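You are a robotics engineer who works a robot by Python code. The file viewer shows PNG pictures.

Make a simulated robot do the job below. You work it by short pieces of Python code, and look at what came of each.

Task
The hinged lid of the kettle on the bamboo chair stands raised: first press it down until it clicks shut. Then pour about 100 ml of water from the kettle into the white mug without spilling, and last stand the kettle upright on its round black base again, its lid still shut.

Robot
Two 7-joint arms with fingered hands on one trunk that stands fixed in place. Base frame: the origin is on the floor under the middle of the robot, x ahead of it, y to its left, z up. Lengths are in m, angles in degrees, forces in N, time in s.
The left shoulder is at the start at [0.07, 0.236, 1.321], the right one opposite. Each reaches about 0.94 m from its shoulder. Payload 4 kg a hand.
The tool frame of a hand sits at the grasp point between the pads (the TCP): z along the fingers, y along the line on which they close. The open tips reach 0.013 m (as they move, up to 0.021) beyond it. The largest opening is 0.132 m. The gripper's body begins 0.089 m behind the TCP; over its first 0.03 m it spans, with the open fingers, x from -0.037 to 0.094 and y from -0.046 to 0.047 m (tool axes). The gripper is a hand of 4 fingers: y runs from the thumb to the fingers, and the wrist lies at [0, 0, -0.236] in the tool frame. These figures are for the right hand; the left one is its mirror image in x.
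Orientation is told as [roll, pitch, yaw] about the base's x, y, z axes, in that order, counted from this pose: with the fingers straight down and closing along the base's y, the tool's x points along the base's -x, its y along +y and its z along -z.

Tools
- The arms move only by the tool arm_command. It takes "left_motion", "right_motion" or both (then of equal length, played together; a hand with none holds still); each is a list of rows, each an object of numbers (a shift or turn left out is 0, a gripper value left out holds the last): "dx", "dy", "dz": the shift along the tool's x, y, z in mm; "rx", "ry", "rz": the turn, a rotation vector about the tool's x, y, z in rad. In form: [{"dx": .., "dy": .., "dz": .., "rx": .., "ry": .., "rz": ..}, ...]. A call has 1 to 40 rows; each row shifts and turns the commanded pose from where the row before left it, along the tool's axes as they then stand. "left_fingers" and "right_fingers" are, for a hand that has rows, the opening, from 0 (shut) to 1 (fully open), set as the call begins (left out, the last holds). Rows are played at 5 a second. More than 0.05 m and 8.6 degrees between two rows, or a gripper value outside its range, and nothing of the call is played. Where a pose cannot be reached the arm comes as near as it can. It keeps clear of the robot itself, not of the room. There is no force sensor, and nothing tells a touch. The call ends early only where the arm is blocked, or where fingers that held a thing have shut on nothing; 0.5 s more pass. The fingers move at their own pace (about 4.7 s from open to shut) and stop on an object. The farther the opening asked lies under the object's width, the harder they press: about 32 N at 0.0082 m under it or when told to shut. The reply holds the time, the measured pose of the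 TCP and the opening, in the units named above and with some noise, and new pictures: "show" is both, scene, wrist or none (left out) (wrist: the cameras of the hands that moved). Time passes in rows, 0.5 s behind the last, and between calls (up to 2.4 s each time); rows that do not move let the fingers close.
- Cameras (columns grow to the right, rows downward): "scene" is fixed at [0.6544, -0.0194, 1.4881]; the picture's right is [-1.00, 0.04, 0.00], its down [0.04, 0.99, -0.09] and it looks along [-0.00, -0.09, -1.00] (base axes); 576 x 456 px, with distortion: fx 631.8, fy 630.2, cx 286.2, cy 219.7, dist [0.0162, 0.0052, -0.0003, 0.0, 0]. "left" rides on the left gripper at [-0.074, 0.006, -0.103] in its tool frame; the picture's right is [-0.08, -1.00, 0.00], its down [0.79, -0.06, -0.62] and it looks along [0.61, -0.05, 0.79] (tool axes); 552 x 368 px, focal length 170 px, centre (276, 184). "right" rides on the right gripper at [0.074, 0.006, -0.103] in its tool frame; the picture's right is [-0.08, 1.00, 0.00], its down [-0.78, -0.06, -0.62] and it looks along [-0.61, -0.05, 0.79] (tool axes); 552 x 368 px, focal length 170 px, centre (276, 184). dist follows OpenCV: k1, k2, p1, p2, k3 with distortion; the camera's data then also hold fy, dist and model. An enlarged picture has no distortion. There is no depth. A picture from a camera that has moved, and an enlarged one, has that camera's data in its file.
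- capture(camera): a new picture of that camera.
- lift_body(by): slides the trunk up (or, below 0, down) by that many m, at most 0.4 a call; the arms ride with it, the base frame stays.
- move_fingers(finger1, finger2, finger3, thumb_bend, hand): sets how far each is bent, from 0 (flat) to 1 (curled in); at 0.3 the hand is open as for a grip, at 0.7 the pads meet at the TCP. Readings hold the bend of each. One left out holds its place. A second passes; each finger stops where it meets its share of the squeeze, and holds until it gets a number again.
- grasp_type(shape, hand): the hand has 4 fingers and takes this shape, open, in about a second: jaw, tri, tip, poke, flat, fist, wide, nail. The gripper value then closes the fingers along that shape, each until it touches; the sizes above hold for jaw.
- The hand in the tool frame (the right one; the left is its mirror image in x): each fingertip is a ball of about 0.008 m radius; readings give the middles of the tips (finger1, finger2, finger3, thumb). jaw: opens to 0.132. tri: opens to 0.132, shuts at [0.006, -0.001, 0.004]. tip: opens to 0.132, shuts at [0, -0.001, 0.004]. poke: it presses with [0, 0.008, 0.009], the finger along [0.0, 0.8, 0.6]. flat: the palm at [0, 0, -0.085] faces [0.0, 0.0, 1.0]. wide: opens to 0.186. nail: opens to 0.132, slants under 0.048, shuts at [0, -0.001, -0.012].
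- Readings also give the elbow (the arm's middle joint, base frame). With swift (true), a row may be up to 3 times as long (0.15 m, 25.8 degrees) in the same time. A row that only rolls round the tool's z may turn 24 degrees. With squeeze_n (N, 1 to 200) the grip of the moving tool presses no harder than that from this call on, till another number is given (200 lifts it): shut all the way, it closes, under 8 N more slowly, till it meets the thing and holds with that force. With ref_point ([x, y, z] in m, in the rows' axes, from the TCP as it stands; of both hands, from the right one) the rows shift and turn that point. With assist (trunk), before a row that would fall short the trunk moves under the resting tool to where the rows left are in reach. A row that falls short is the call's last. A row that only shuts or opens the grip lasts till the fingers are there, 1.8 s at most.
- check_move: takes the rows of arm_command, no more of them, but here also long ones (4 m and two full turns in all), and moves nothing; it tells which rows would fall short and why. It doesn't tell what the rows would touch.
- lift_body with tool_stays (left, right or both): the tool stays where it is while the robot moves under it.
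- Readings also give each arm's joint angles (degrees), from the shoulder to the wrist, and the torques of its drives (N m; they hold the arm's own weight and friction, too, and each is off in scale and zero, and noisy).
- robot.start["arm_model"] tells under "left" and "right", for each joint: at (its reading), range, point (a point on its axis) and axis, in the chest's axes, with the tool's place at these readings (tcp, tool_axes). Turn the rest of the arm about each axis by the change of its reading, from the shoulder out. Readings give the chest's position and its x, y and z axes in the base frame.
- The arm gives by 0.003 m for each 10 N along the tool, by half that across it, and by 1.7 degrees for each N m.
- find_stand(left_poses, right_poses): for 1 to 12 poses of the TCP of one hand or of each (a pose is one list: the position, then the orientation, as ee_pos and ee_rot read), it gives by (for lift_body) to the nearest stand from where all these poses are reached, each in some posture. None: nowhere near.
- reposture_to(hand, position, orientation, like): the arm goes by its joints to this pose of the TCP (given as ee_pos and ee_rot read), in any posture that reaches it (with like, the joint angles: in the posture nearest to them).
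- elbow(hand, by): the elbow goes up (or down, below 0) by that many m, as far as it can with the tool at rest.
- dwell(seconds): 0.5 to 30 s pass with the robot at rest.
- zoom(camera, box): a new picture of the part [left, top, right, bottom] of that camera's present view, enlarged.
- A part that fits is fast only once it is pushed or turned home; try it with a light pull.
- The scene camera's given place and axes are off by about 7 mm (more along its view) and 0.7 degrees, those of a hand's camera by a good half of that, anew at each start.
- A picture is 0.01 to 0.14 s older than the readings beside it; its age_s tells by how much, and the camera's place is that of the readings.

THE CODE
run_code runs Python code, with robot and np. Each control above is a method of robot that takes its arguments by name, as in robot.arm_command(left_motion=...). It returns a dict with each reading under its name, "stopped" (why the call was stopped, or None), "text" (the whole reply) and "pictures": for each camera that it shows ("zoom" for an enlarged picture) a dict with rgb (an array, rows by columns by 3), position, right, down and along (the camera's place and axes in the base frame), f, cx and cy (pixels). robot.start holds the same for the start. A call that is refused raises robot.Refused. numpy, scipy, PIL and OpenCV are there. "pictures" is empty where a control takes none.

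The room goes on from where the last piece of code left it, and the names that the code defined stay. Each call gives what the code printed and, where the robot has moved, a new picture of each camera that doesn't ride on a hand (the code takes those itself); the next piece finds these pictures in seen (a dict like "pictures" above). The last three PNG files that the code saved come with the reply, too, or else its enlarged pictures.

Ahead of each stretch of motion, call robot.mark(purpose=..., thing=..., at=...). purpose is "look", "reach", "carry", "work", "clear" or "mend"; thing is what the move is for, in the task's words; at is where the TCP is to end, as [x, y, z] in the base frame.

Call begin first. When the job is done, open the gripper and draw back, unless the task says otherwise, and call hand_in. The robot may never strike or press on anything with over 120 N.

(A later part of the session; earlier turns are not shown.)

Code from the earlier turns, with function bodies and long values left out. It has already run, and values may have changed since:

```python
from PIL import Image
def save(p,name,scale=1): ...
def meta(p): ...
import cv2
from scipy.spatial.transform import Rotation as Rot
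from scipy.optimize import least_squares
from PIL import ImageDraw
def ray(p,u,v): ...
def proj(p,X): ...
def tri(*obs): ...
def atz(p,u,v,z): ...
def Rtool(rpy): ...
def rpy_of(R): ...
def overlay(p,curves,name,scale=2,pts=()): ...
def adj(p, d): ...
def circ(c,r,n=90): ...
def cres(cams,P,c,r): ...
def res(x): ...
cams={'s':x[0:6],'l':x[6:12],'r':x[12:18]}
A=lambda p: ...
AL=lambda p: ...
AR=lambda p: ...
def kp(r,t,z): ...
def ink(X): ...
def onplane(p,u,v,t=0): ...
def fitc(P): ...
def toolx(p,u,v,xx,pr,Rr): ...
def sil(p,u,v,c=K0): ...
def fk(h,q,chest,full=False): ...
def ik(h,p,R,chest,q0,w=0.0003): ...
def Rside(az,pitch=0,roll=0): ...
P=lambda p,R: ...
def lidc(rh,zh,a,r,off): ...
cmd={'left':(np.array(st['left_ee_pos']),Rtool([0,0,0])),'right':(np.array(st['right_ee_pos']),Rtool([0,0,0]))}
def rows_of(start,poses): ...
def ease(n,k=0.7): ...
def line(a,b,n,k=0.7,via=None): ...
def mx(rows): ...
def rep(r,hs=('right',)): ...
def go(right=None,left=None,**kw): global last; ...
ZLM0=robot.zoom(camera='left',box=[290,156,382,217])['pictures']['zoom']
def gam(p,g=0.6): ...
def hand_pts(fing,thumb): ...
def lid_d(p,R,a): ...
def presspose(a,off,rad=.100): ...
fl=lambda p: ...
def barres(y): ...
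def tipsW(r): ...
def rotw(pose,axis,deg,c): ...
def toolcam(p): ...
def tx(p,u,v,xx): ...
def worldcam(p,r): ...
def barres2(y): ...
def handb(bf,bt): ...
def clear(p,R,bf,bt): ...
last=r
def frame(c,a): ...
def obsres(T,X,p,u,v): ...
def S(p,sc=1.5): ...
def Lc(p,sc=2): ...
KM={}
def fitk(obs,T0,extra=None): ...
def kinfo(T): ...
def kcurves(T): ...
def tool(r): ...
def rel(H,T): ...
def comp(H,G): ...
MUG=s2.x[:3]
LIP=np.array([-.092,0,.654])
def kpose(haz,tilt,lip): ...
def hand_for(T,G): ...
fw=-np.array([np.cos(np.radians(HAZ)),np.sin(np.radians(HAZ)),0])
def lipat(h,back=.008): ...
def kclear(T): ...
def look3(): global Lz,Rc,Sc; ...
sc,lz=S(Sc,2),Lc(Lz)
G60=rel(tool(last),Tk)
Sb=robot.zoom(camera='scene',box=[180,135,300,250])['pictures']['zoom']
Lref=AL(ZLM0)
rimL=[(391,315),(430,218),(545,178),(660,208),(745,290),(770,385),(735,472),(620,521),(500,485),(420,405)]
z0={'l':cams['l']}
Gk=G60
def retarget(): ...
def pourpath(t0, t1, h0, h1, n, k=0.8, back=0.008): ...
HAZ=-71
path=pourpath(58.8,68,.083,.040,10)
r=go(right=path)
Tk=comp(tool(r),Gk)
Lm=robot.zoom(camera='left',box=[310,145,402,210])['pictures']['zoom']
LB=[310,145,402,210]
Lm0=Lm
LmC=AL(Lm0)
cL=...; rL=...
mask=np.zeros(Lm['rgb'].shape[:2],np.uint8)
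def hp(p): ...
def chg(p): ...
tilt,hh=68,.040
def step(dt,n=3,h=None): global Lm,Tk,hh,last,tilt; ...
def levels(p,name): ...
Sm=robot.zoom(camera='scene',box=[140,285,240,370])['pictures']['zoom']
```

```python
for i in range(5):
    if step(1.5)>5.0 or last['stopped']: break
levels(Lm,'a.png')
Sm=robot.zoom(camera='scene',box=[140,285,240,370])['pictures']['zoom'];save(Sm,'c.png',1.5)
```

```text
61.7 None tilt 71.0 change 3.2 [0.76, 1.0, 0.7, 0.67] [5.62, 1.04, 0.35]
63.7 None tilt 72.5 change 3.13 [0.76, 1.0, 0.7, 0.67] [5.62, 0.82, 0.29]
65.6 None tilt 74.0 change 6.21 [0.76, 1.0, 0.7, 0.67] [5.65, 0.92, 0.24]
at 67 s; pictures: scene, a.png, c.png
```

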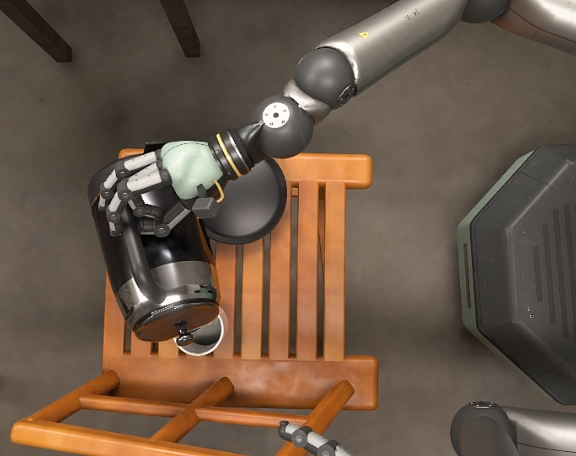

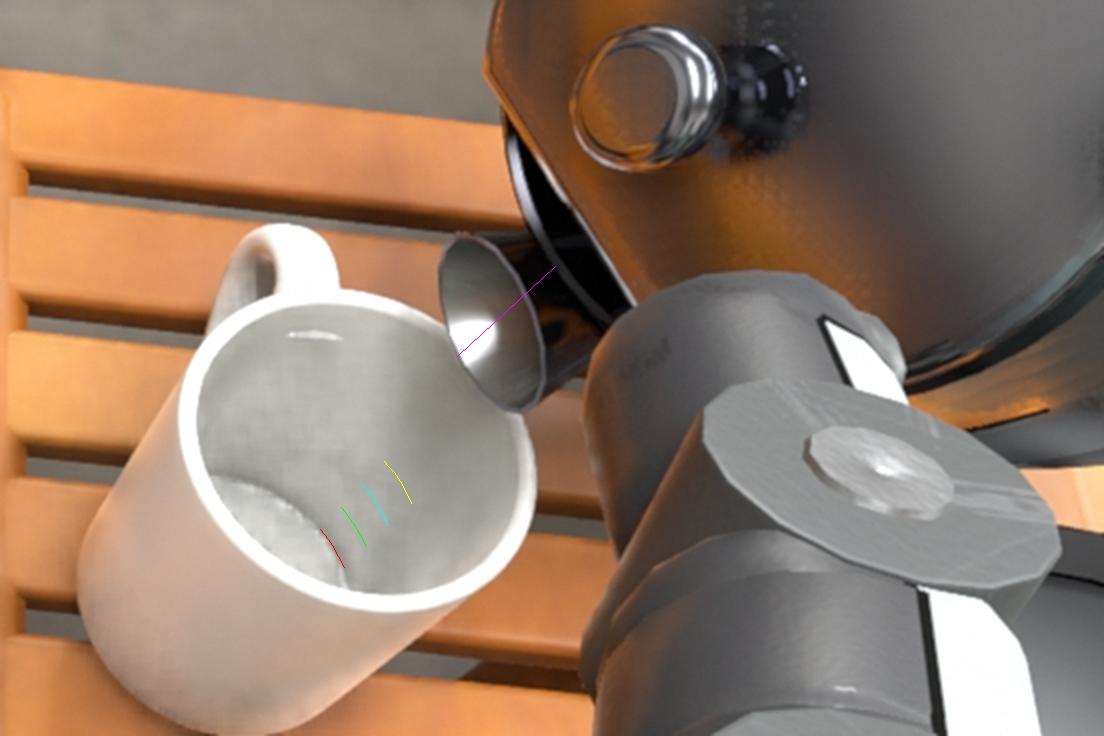

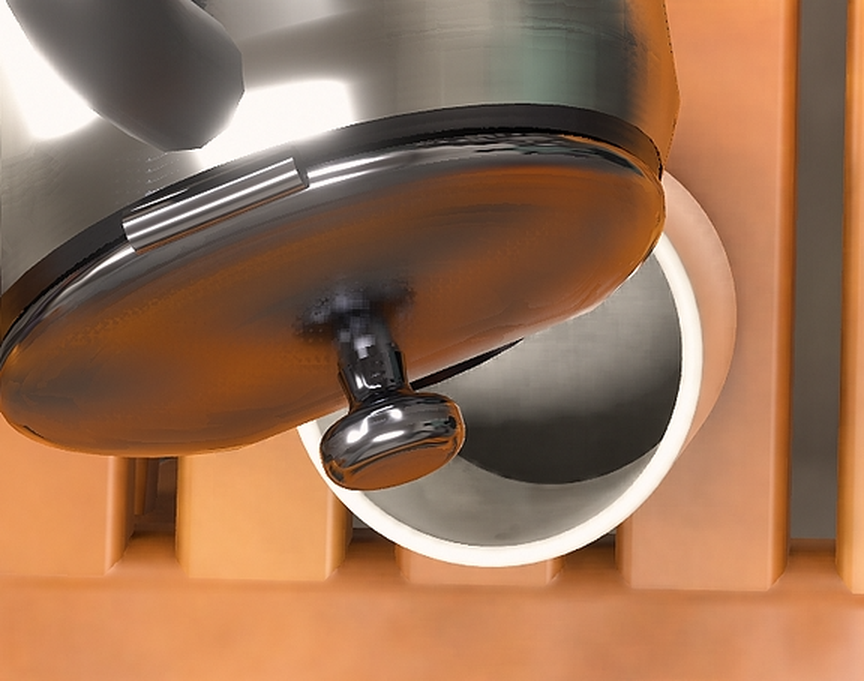

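```python
cv2.ellipse(mask,(245,165),(42,60),-15,0,360,0,-1)
Lm0=Lm
for i in range(5):
    if step(1.5,h=.028)>5.0 or last['stopped']: break
levels(Lm,'a.png')
Sm=robot.zoom(camera='scene',box=[140,285,240,370])['pictures']['zoom'];save(Sm,'c.png',1.5)
```

```text
67.9 None tilt 75.5 change 3.79 [0.76, 1.0, 0.7, 0.67] [5.51, 0.81, 0.18]
69.8 None tilt 77.0 change 4.47 [0.76, 1.0, 0.71, 0.67] [5.79, 0.66, 0.18]
72.0 None tilt 78.5 change 4.38 [0.76, 1.0, 0.71, 0.67] [5.6, 0.67, 0.2]
73.9 None tilt 80.0 change 5.39 [0.75, 1.0, 0.71, 0.67] [5.58, 0.56, 0.16]
at 75 s; pictures: scene, a.png, c.png
```

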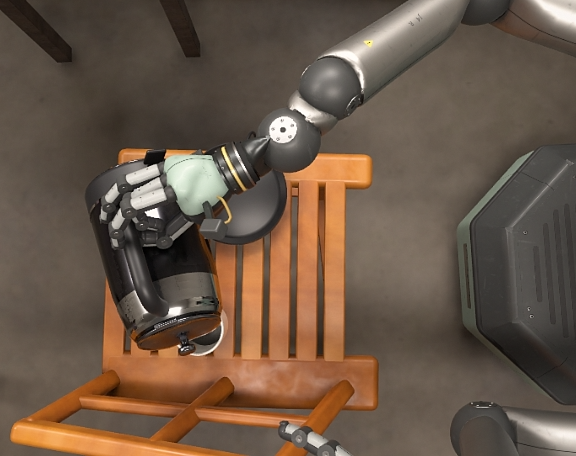

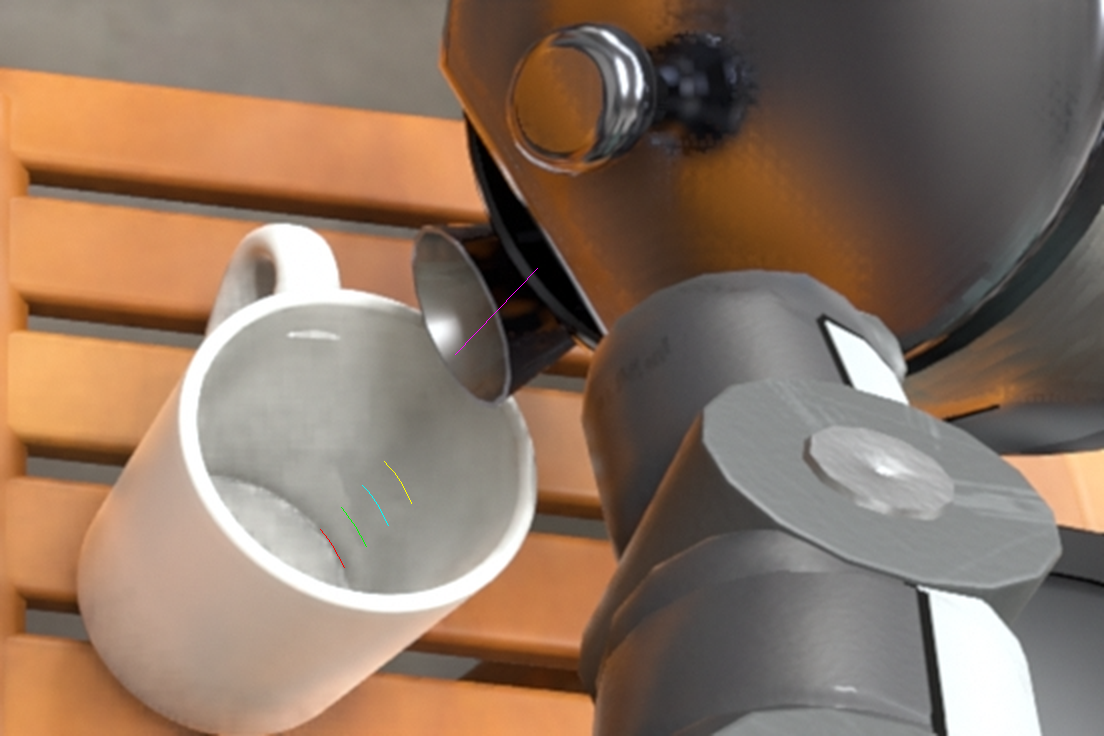

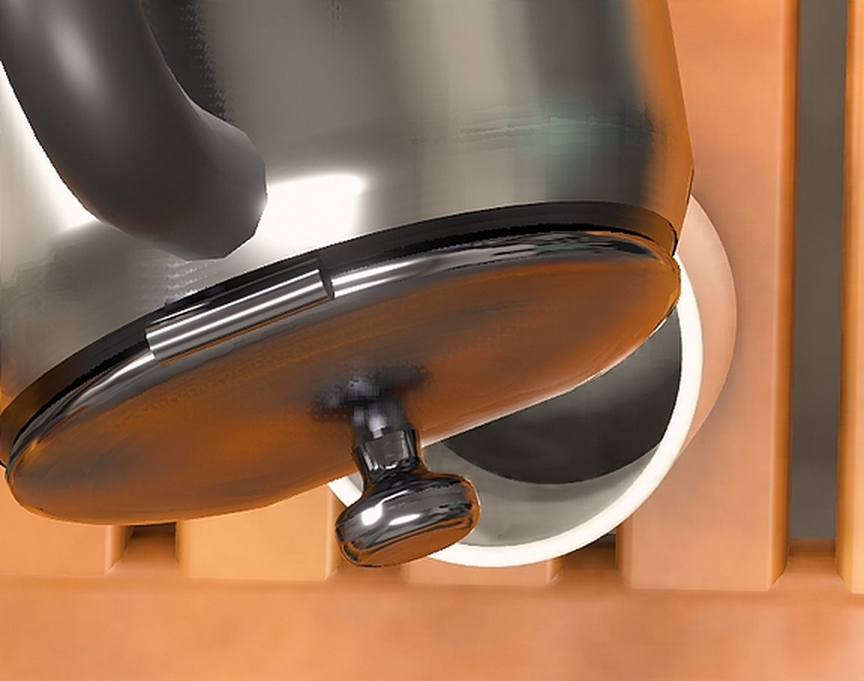

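```python
look3()
```

```text
at 75 s; pictures: a.png, b.png, c.png
```

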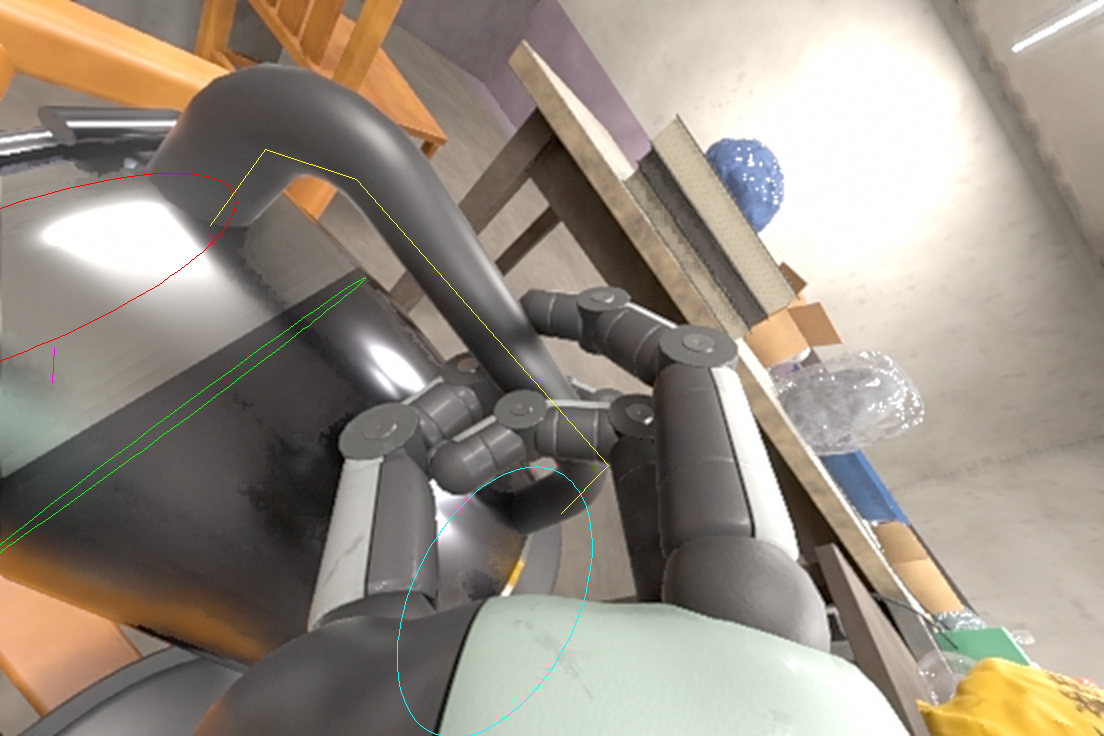

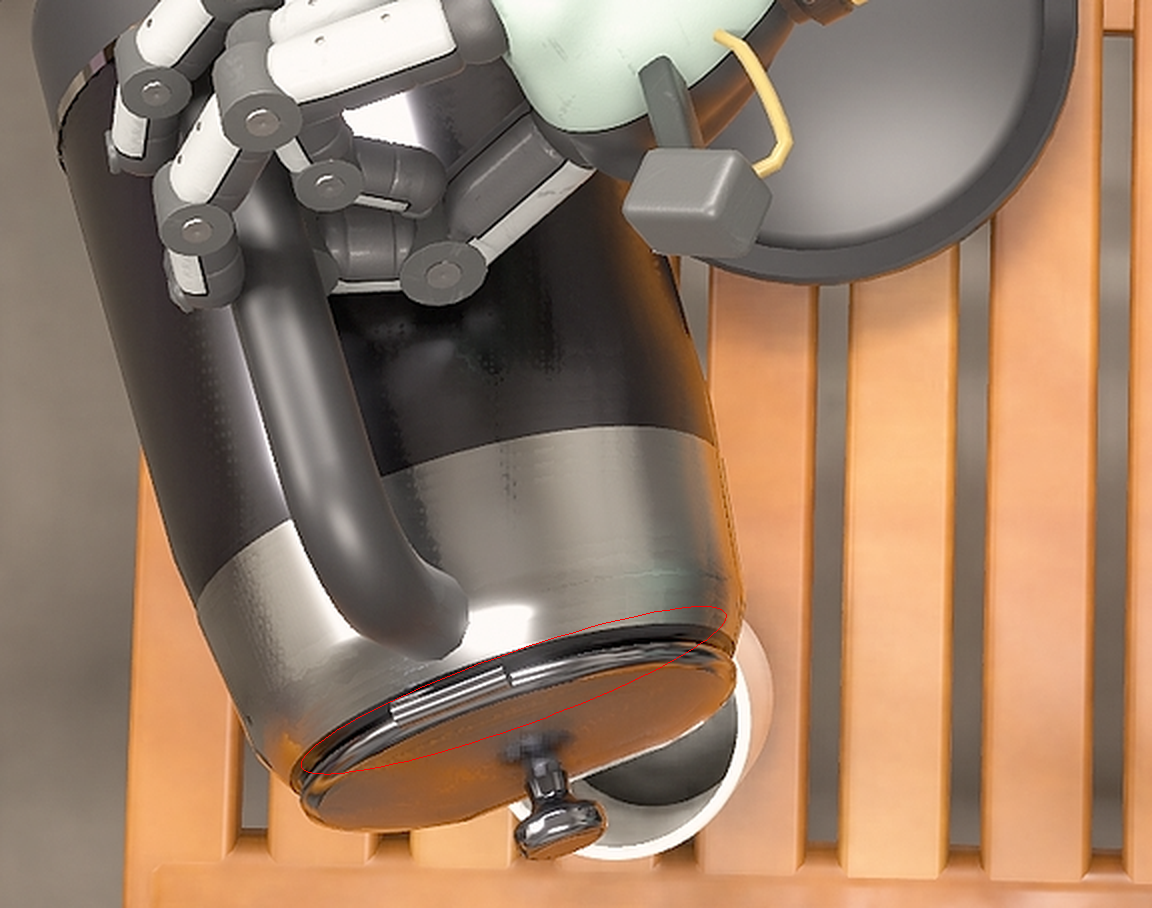

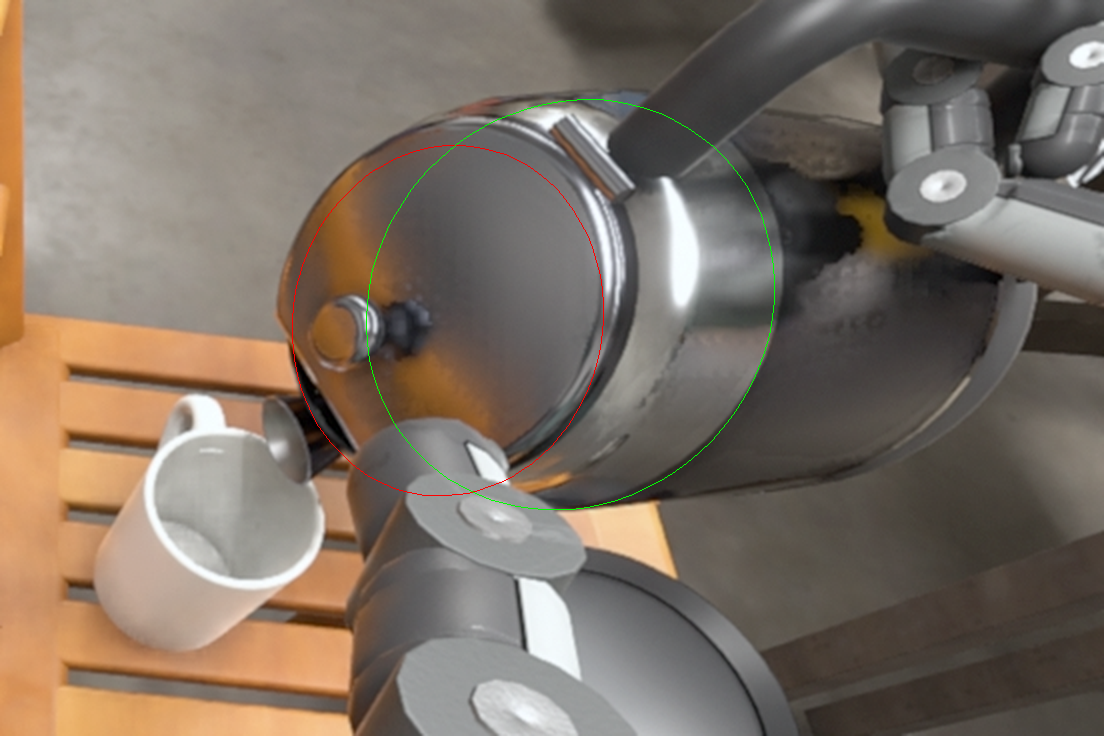

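```python
sc,lz=S(Sc,2),Lc(Lz)
Tk=fitk([('knob',sc(566,845)),('knob',lz(332,331)),('h-',sc(506,675)),('h+',sc(393,715)),('h-',lz(623,195)),('h+',lz(560,124)),('c-',sc(690,738)),('c+',sc(455,822)),('c+',lz(278,316)),('spout',lz(285,439))],Tk);kinfo(Tk)
G80=rel(tool(last),Tk);print(np.degrees(Rot.from_matrix(G80[1]@Gk[1].T).as_rotvec()))
lp=Tk[0]+Tk[1]@LIP;print('lip rel mug fwd',(lp-MUG)@fw,'side',np.cross(fw,lp-MUG)[2],'h',lp[2]-MUG[2])
overlay(gam(worldcam(Rc,last),.7),kcurves(Tk),'a.png',2)
```

```text
fit max res 0.0019
tilt 73.4 side lean -1.5 handle az -72.7 bottom c [ 0.8639 -0.1597  0.5829] front edge [ 0.8557 -0.1397  0.5111] lip [0.7934 0.0649 0.5603]
[-0.0016 -1.5243  6.789 ]
lip rel mug fwd 0.008931569266821603 side -4.708721391458214e-05 h 0.04546415301883788
at 75 s; pictures: a.png
```

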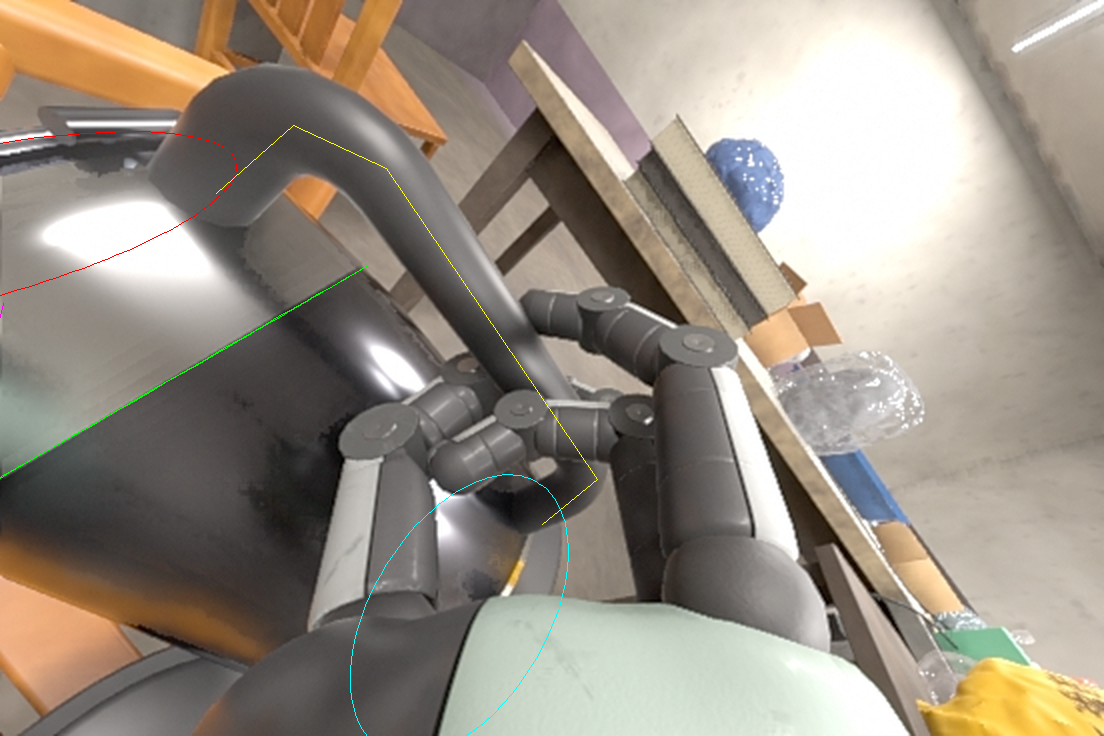

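```python
Gk=G80;HAZ=-72.5;tilt,hh=73.4,.045;BACK=.013
def step(dt,n=3,h=.028):
    global tilt,hh,Lm,Tk,last,Lm0
    path=pourpath(tilt,tilt+dt,hh,h,n,back=BACK);tilt+=dt;hh=h
    robot.mark(purpose='work',thing='water from the kettle into the white mug',at=fl(path[-1][0]))
    last=robot.arm_command(right_motion=rows_of(cmd['right'],path));cmd['right']=path[-1]
    Lm0=Lm;Lm=robot.zoom(camera='left',box=LB)['pictures']['zoom'];Tk=comp(tool(last),Gk);c=chg(Lm)
    print(last['time'],last['stopped'],'tilt',round(tilt,1),'change',round(c,2),last['right_bend'],last['right_joint torques'][4:]);return c
cv2.ellipse(mask,(232,165),(42,62),-15,0,360,0,-1)
for dt,n in [(2,6),(2,3),(2,3)]:
    if step(dt,n)>6.0 or last['stopped']: break
levels(Lm,'a.png')
Sm=robot.zoom(camera='scene',box=[140,285,240,370])['pictures']['zoom'];overlay(A(Sm),[],'c.png',1.5,[Tk[0]+Tk[1]@KM[k] for k in ('knob','h-','h+')])
```

```text
76.7 None tilt 75.4 change 4.68 [0.75, 1.0, 0.71, 0.67] [5.76, 0.77, 0.05]
78.7 None tilt 77.4 change 11.42 [0.75, 1.0, 0.71, 0.67] [5.59, 0.65, 0.1]
at 80 s; pictures: scene, a.png, c.png
```

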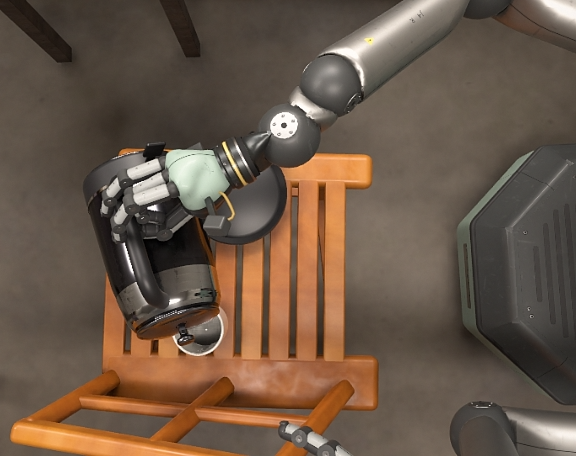

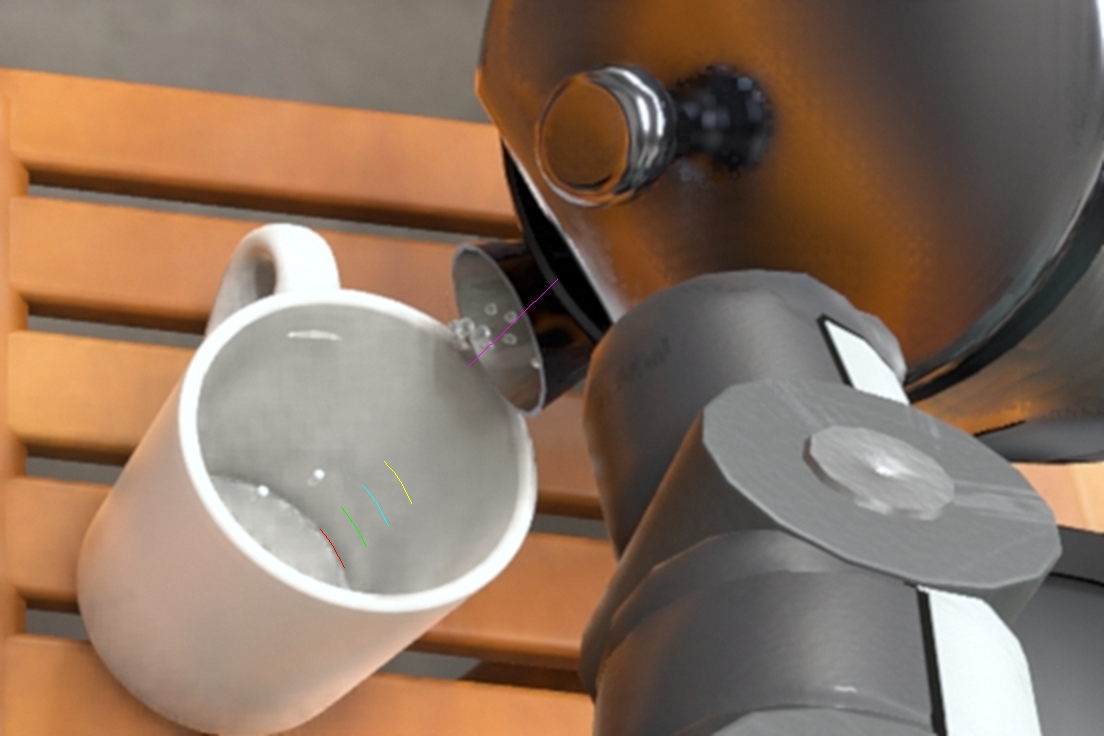

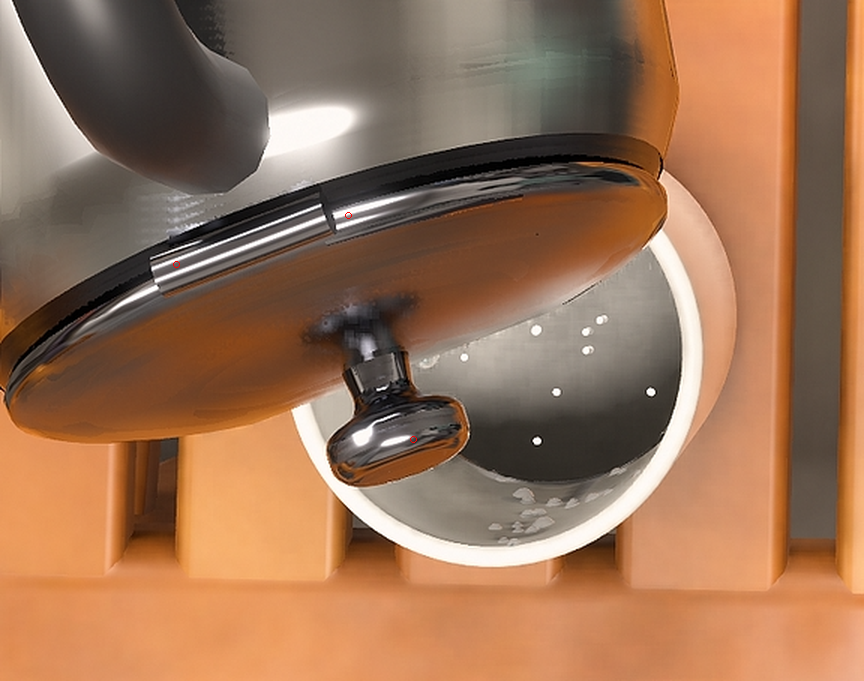

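```python
Lm=robot.zoom(camera='left',box=LB)['pictures']['zoom'];levels(Lm,'a.png')
Sm=robot.zoom(camera='scene',box=[150,295,250,380])['pictures']['zoom'];save(Sm,'c.png',1.5)
```

```text
at 82 s; pictures: a.png, c.png
```

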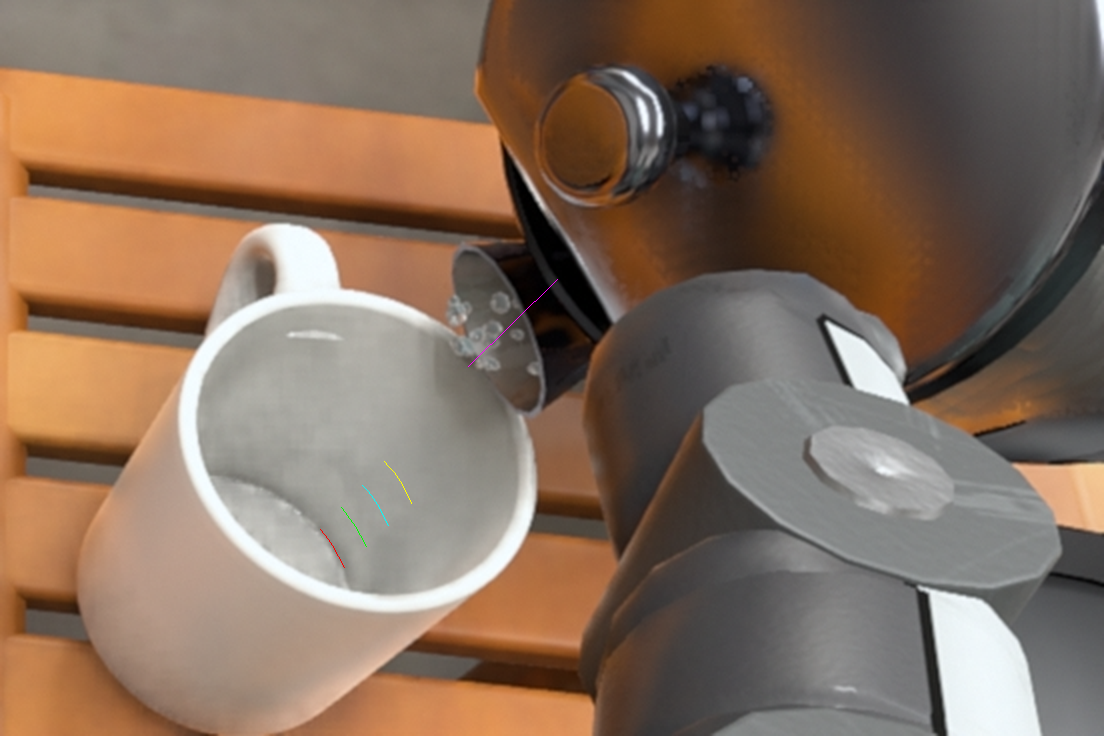

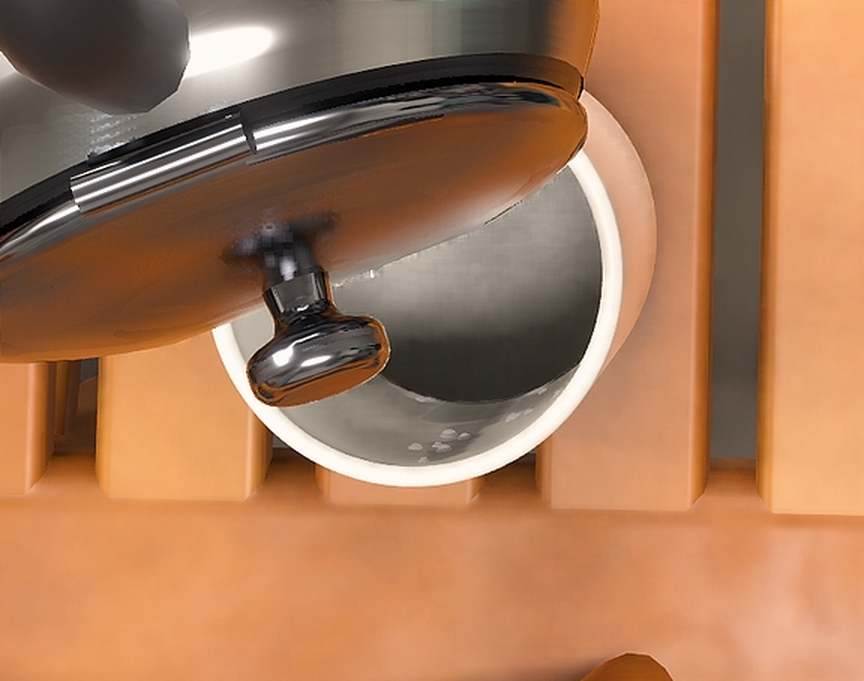

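```python
sc,lz=S(Sm,1.5),Lc(Lm)
barpt=np.array([.117,0,.555]);Tp=Tk
Tk=fitk([('knob',sc(322,386)),('knob',lz(584,139)),('h-',sc(250,127)),('h+',sc(75,193)),('c+',lz(476,88)),('spout',lz(498,329))],Tk,extra=lambda T:0.5*((T[0]+T[1]@barpt)-(Tp[0]+Tp[1]@barpt)));kinfo(Tk)
lp=Tk[0]+Tk[1]@LIP;print('lip rel mug fwd',(lp-MUG)@fw,'side',np.cross(fw,lp-MUG)[2],'h',lp[2]-MUG[2])
BACK=.019
step(1.5,5,h=.019);La=Lm;levels(La,'a.png')
Sm=robot.zoom(camera='scene',box=[150,295,250,380])['pictures']['zoom'];save(Sm,'c.png',1.5)
Lm=robot.zoom(camera='left',box=LB)['pictures']['zoom'];levels(Lm,'b.png')
```

```text
fit max res 0.0021
tilt 75.3 side lean -0.7 handle az -73.3 bottom c [ 0.8659 -0.1734  0.5792] front edge [ 0.8596 -0.1555  0.5066] lip [0.7984 0.051  0.5485]
lip rel mug fwd -0.005845110281291775 side -3.346303479293835e-05 h 0.033595395798643346
83.4 None tilt 78.9 change 33.66 [0.75, 1.0, 0.71, 0.67] [5.61, 0.64, 0.06]
at 86 s; pictures: scene, a.png, c.png, b.png
```

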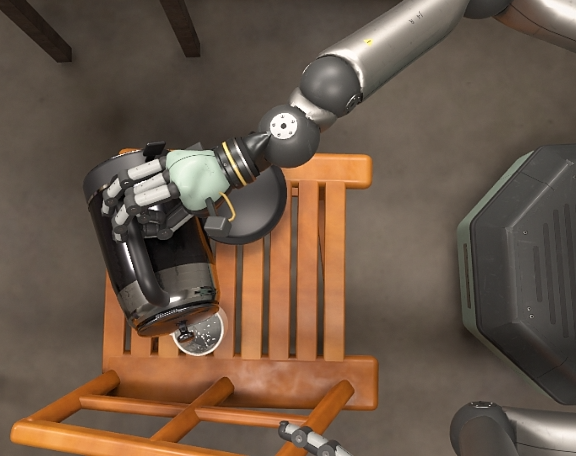

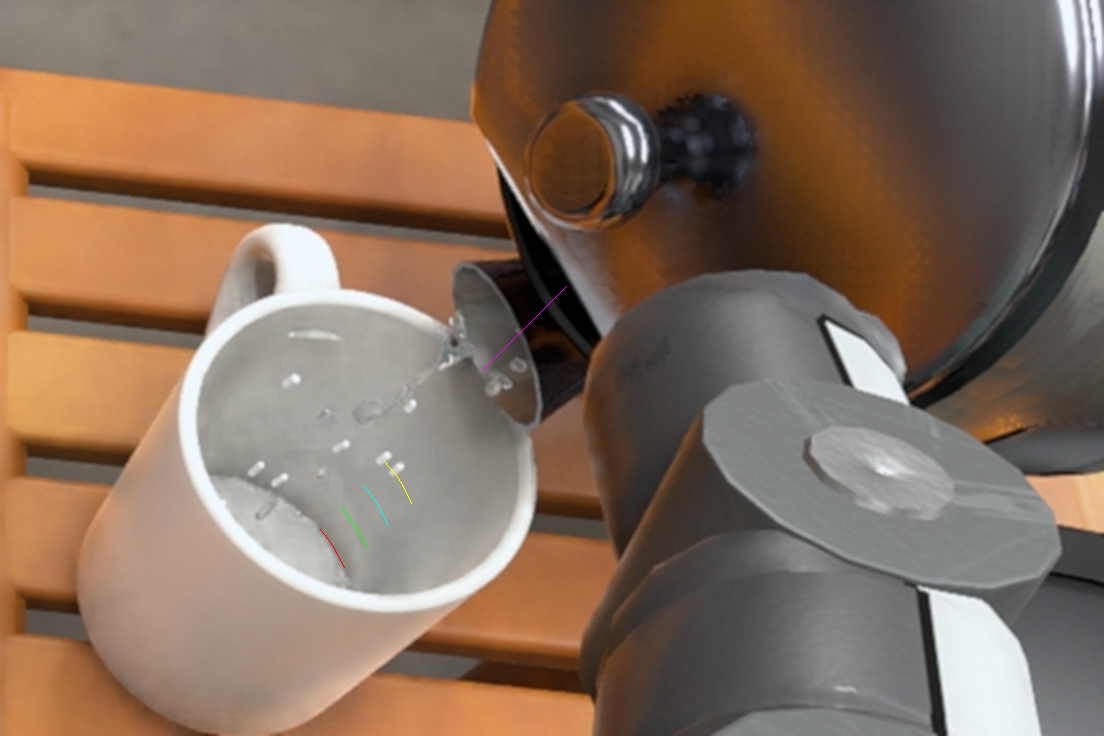

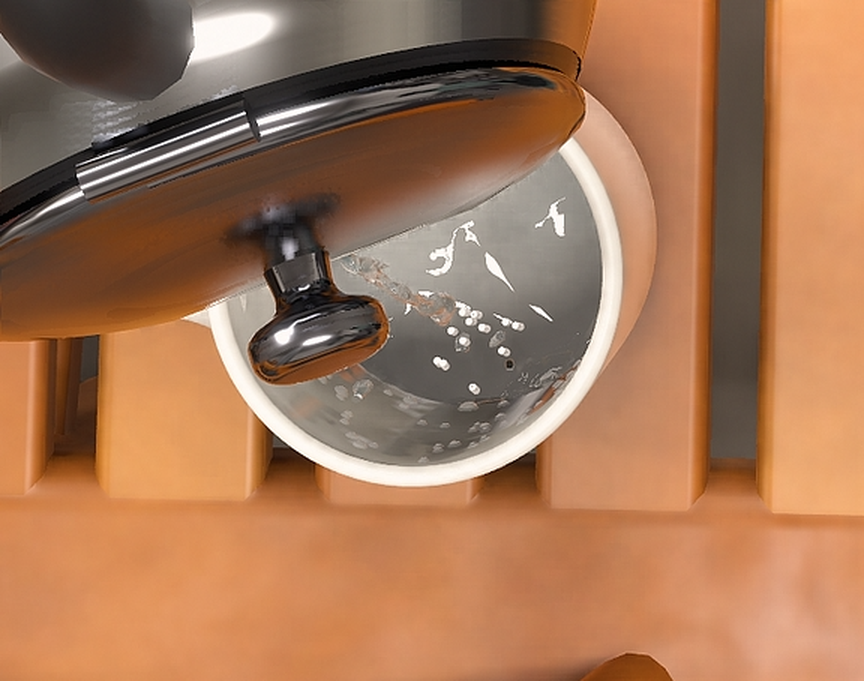

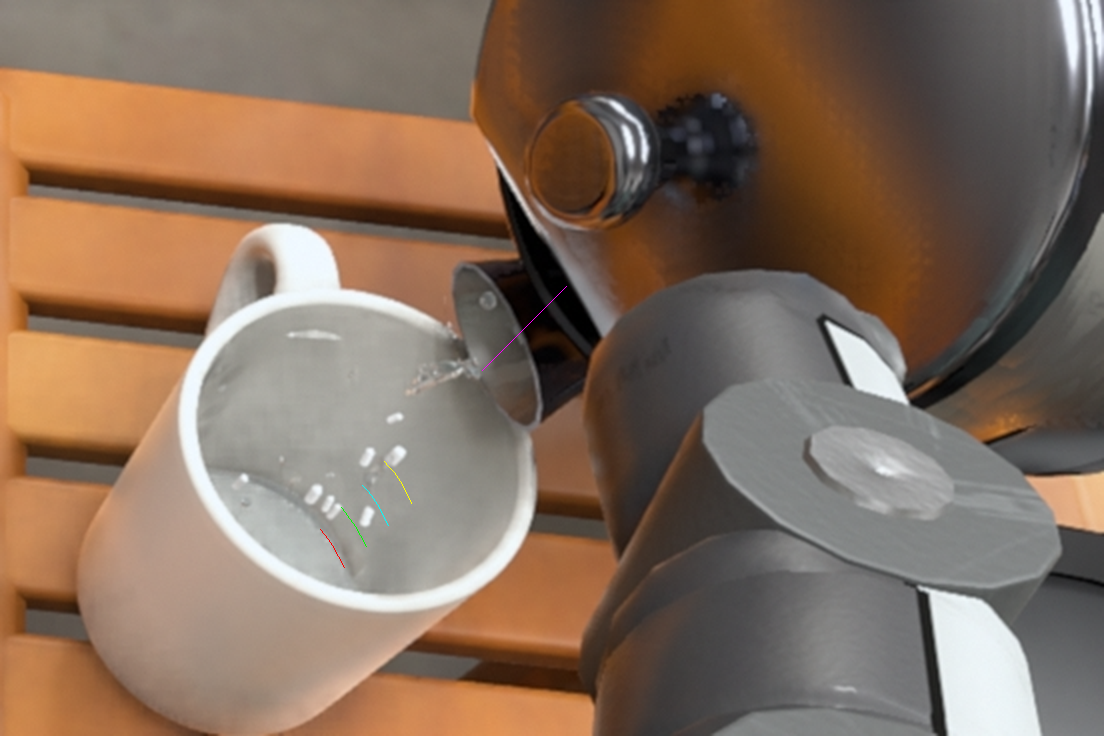

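```python
from scipy.ndimage import map_coordinates
ZF_=.4235
def rmug(z): return np.interp(z,[.4235,.511],[.0342,.036])
def vol(z): zz=np.linspace(ZF_,z,50);return float(np.mean(np.pi*rmug(zz)**2)*(z-ZF_)*1e6)
zs=np.arange(.414,.485,.00025);azs=np.radians(np.arange(-95,15,.5))
def unwrap(p):
    Zg,Ag=np.meshgrid(zs,azs,indexing='ij');X=np.stack([cL[0]+rmug(Zg)*np.cos(Ag),cL[1]+rmug(Zg)*np.sin(Ag),Zg],-1).reshape(-1,3);uv=proj(LmC,X)-.5
    return np.stack([map_coordinates(p['rgb'][...,c].astype(float),[uv[:,1],uv[:,0]],order=1).reshape(Zg.shape) for c in range(3)],-1)
def showlev(ps,name):
    ims=[]
    for p in ps:
        U=unwrap(p);m_=np.median(U);V=np.clip((U-m_)*4+128,0,255).astype('uint8')[::-1]
        im=Image.fromarray(V).resize((V.shape[1]*2,V.shape[0]*2),Image.LANCZOS);d=ImageDraw.Draw(im)
        for v in range(0,201,25):
            z=np.interp(v,[vol(z) for z in zs],zs);y=(zs[-1]-z)/.00025*2;d.line([0,y,14,y],fill='red');d.line([215,y,225,y],fill='red');d.text((16,y-5),str(v),fill='red')
        ims.append(np.array(im))
    Image.fromarray(np.concatenate(ims,1)).save(name)
Lb=Lm;Lm=robot.zoom(camera='left',box=LB)['pictures']['zoom'];levels(Lm,'b.png');showlev([Lm0,Lb,Lm],'a.png')
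Sm=robot.zoom(camera='scene',box=[150,295,250,380])['pictures']['zoom'];save(Sm,'c.png',1.5)
```

```text
at 90 s; pictures: b.png, a.png, c.png
```

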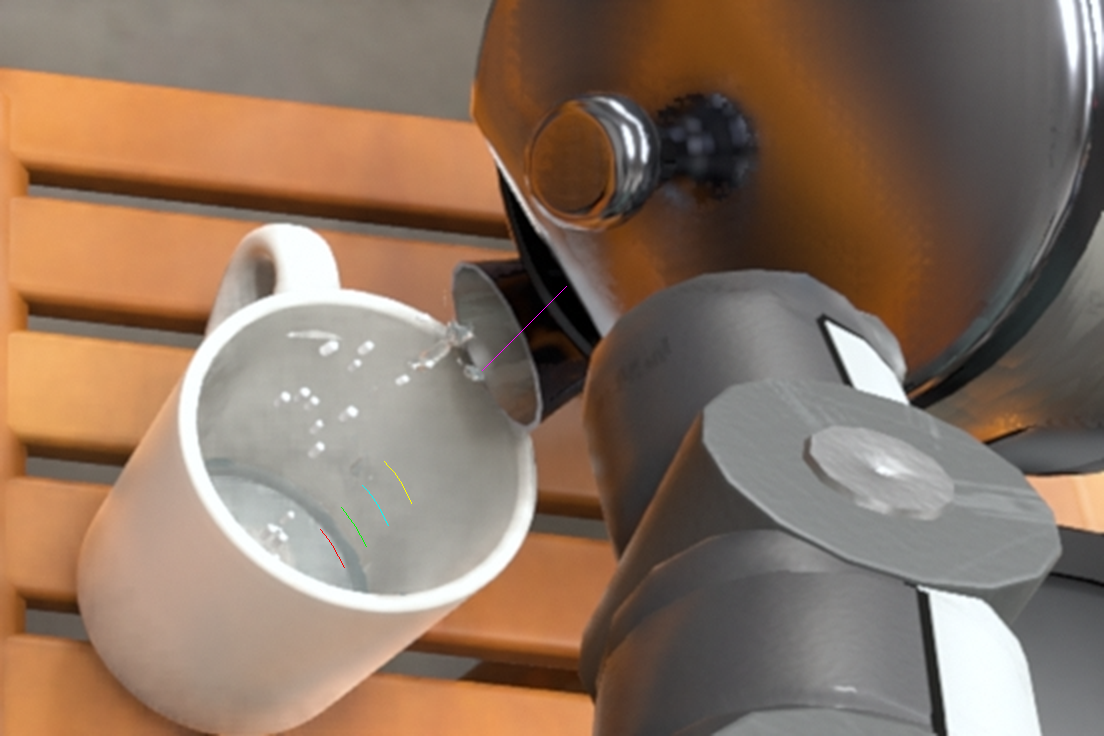

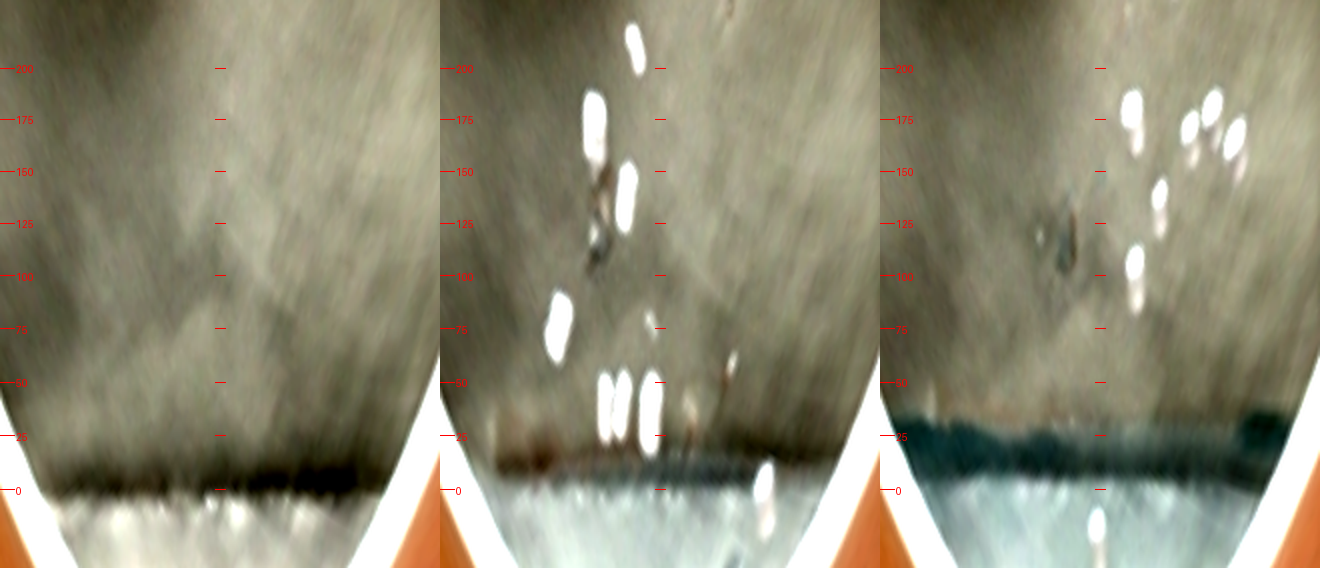

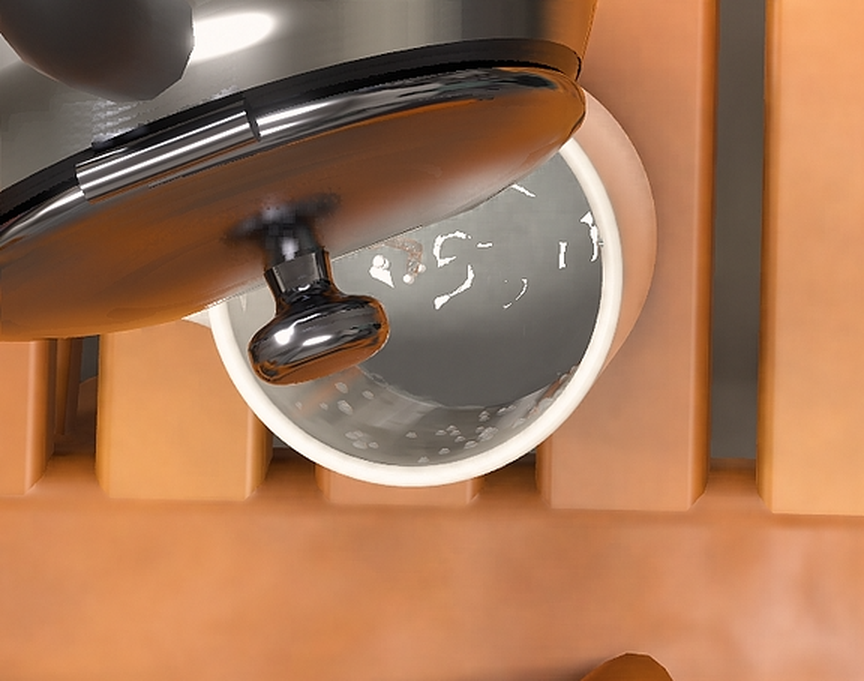

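```python
from scipy.ndimage import gaussian_filter1d
VZ=np.array([vol(z) for z in zs])+2
def level(p):
    U=unwrap(p)[:,30:190];b=np.median(U[...,2]-U[...,0],1);g=gaussian_filter1d(b,5,order=1);g[VZ<12]=0;i=g.argmin();return float(VZ[i]),float(g[i])
print(level(Lm0),level(Lb),level(Lm))
hist=[];pics=[]
if 25<level(Lm)[0]<42:
    step(1.2,3,h=.019);since=0;added=0
    for i in range(60):
        v,gq=level(Lm);hist.append(v);pics.append(Lm);since+=1
        rate=(hist[-1]-hist[-4])/3 if len(hist)>3 else 3   # ml per picture
        if v+2*max(rate,0)>=99 or v<30: break
        if since>5 and rate<1.3 and v<90 and added<4:
            step(.7,2,h=.019);since=0;added+=1
        else: Lm=robot.zoom(camera='left',box=LB)['pictures']['zoom']
    step(-5,3,h=.024)
print(np.round(hist))
Lm=robot.zoom(camera='left',box=LB)['pictures']['zoom'];print(level(Lm));levels(Lm,'b.png');showlev(pics[len(pics)//2:][:1]+pics[-1:]+[Lm],'a.png')
Sm=robot.zoom(camera='scene',box=[150,295,250,380])['pictures']['zoom'];save(Sm,'c.png',1.5)
```

```text
(202.04744119334313, -0.044717739316222686) (12.121688474868662, -0.4400699920023593) (31.53794434693092, -0.5925891173779465)
91.5 None tilt 80.1 change 35.61 [0.75, 1.0, 0.71, 0.67] [5.42, 0.46, 0.11]
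97.9 None tilt 80.8 change 49.75 [0.75, 1.0, 0.72, 0.67] [5.45, 0.37, 0.1]
103.2 None tilt 81.5 change 52.91 [0.75, 1.0, 0.72, 0.67] [5.45, 0.57, 0.01]
105.0 None tilt 76.5 change 48.34 [0.75, 1.0, 0.72, 0.67] [5.52, 0.73, 0.06]
[38. 46. 42. 52. 50. 52. 58. 58. 51. 69. 65. 65. 77. 75. 75. 75. 93.]
(85.80101561533391, -1.046785269845407)
at 107 s; pictures: scene, b.png, a.png, c.png
```

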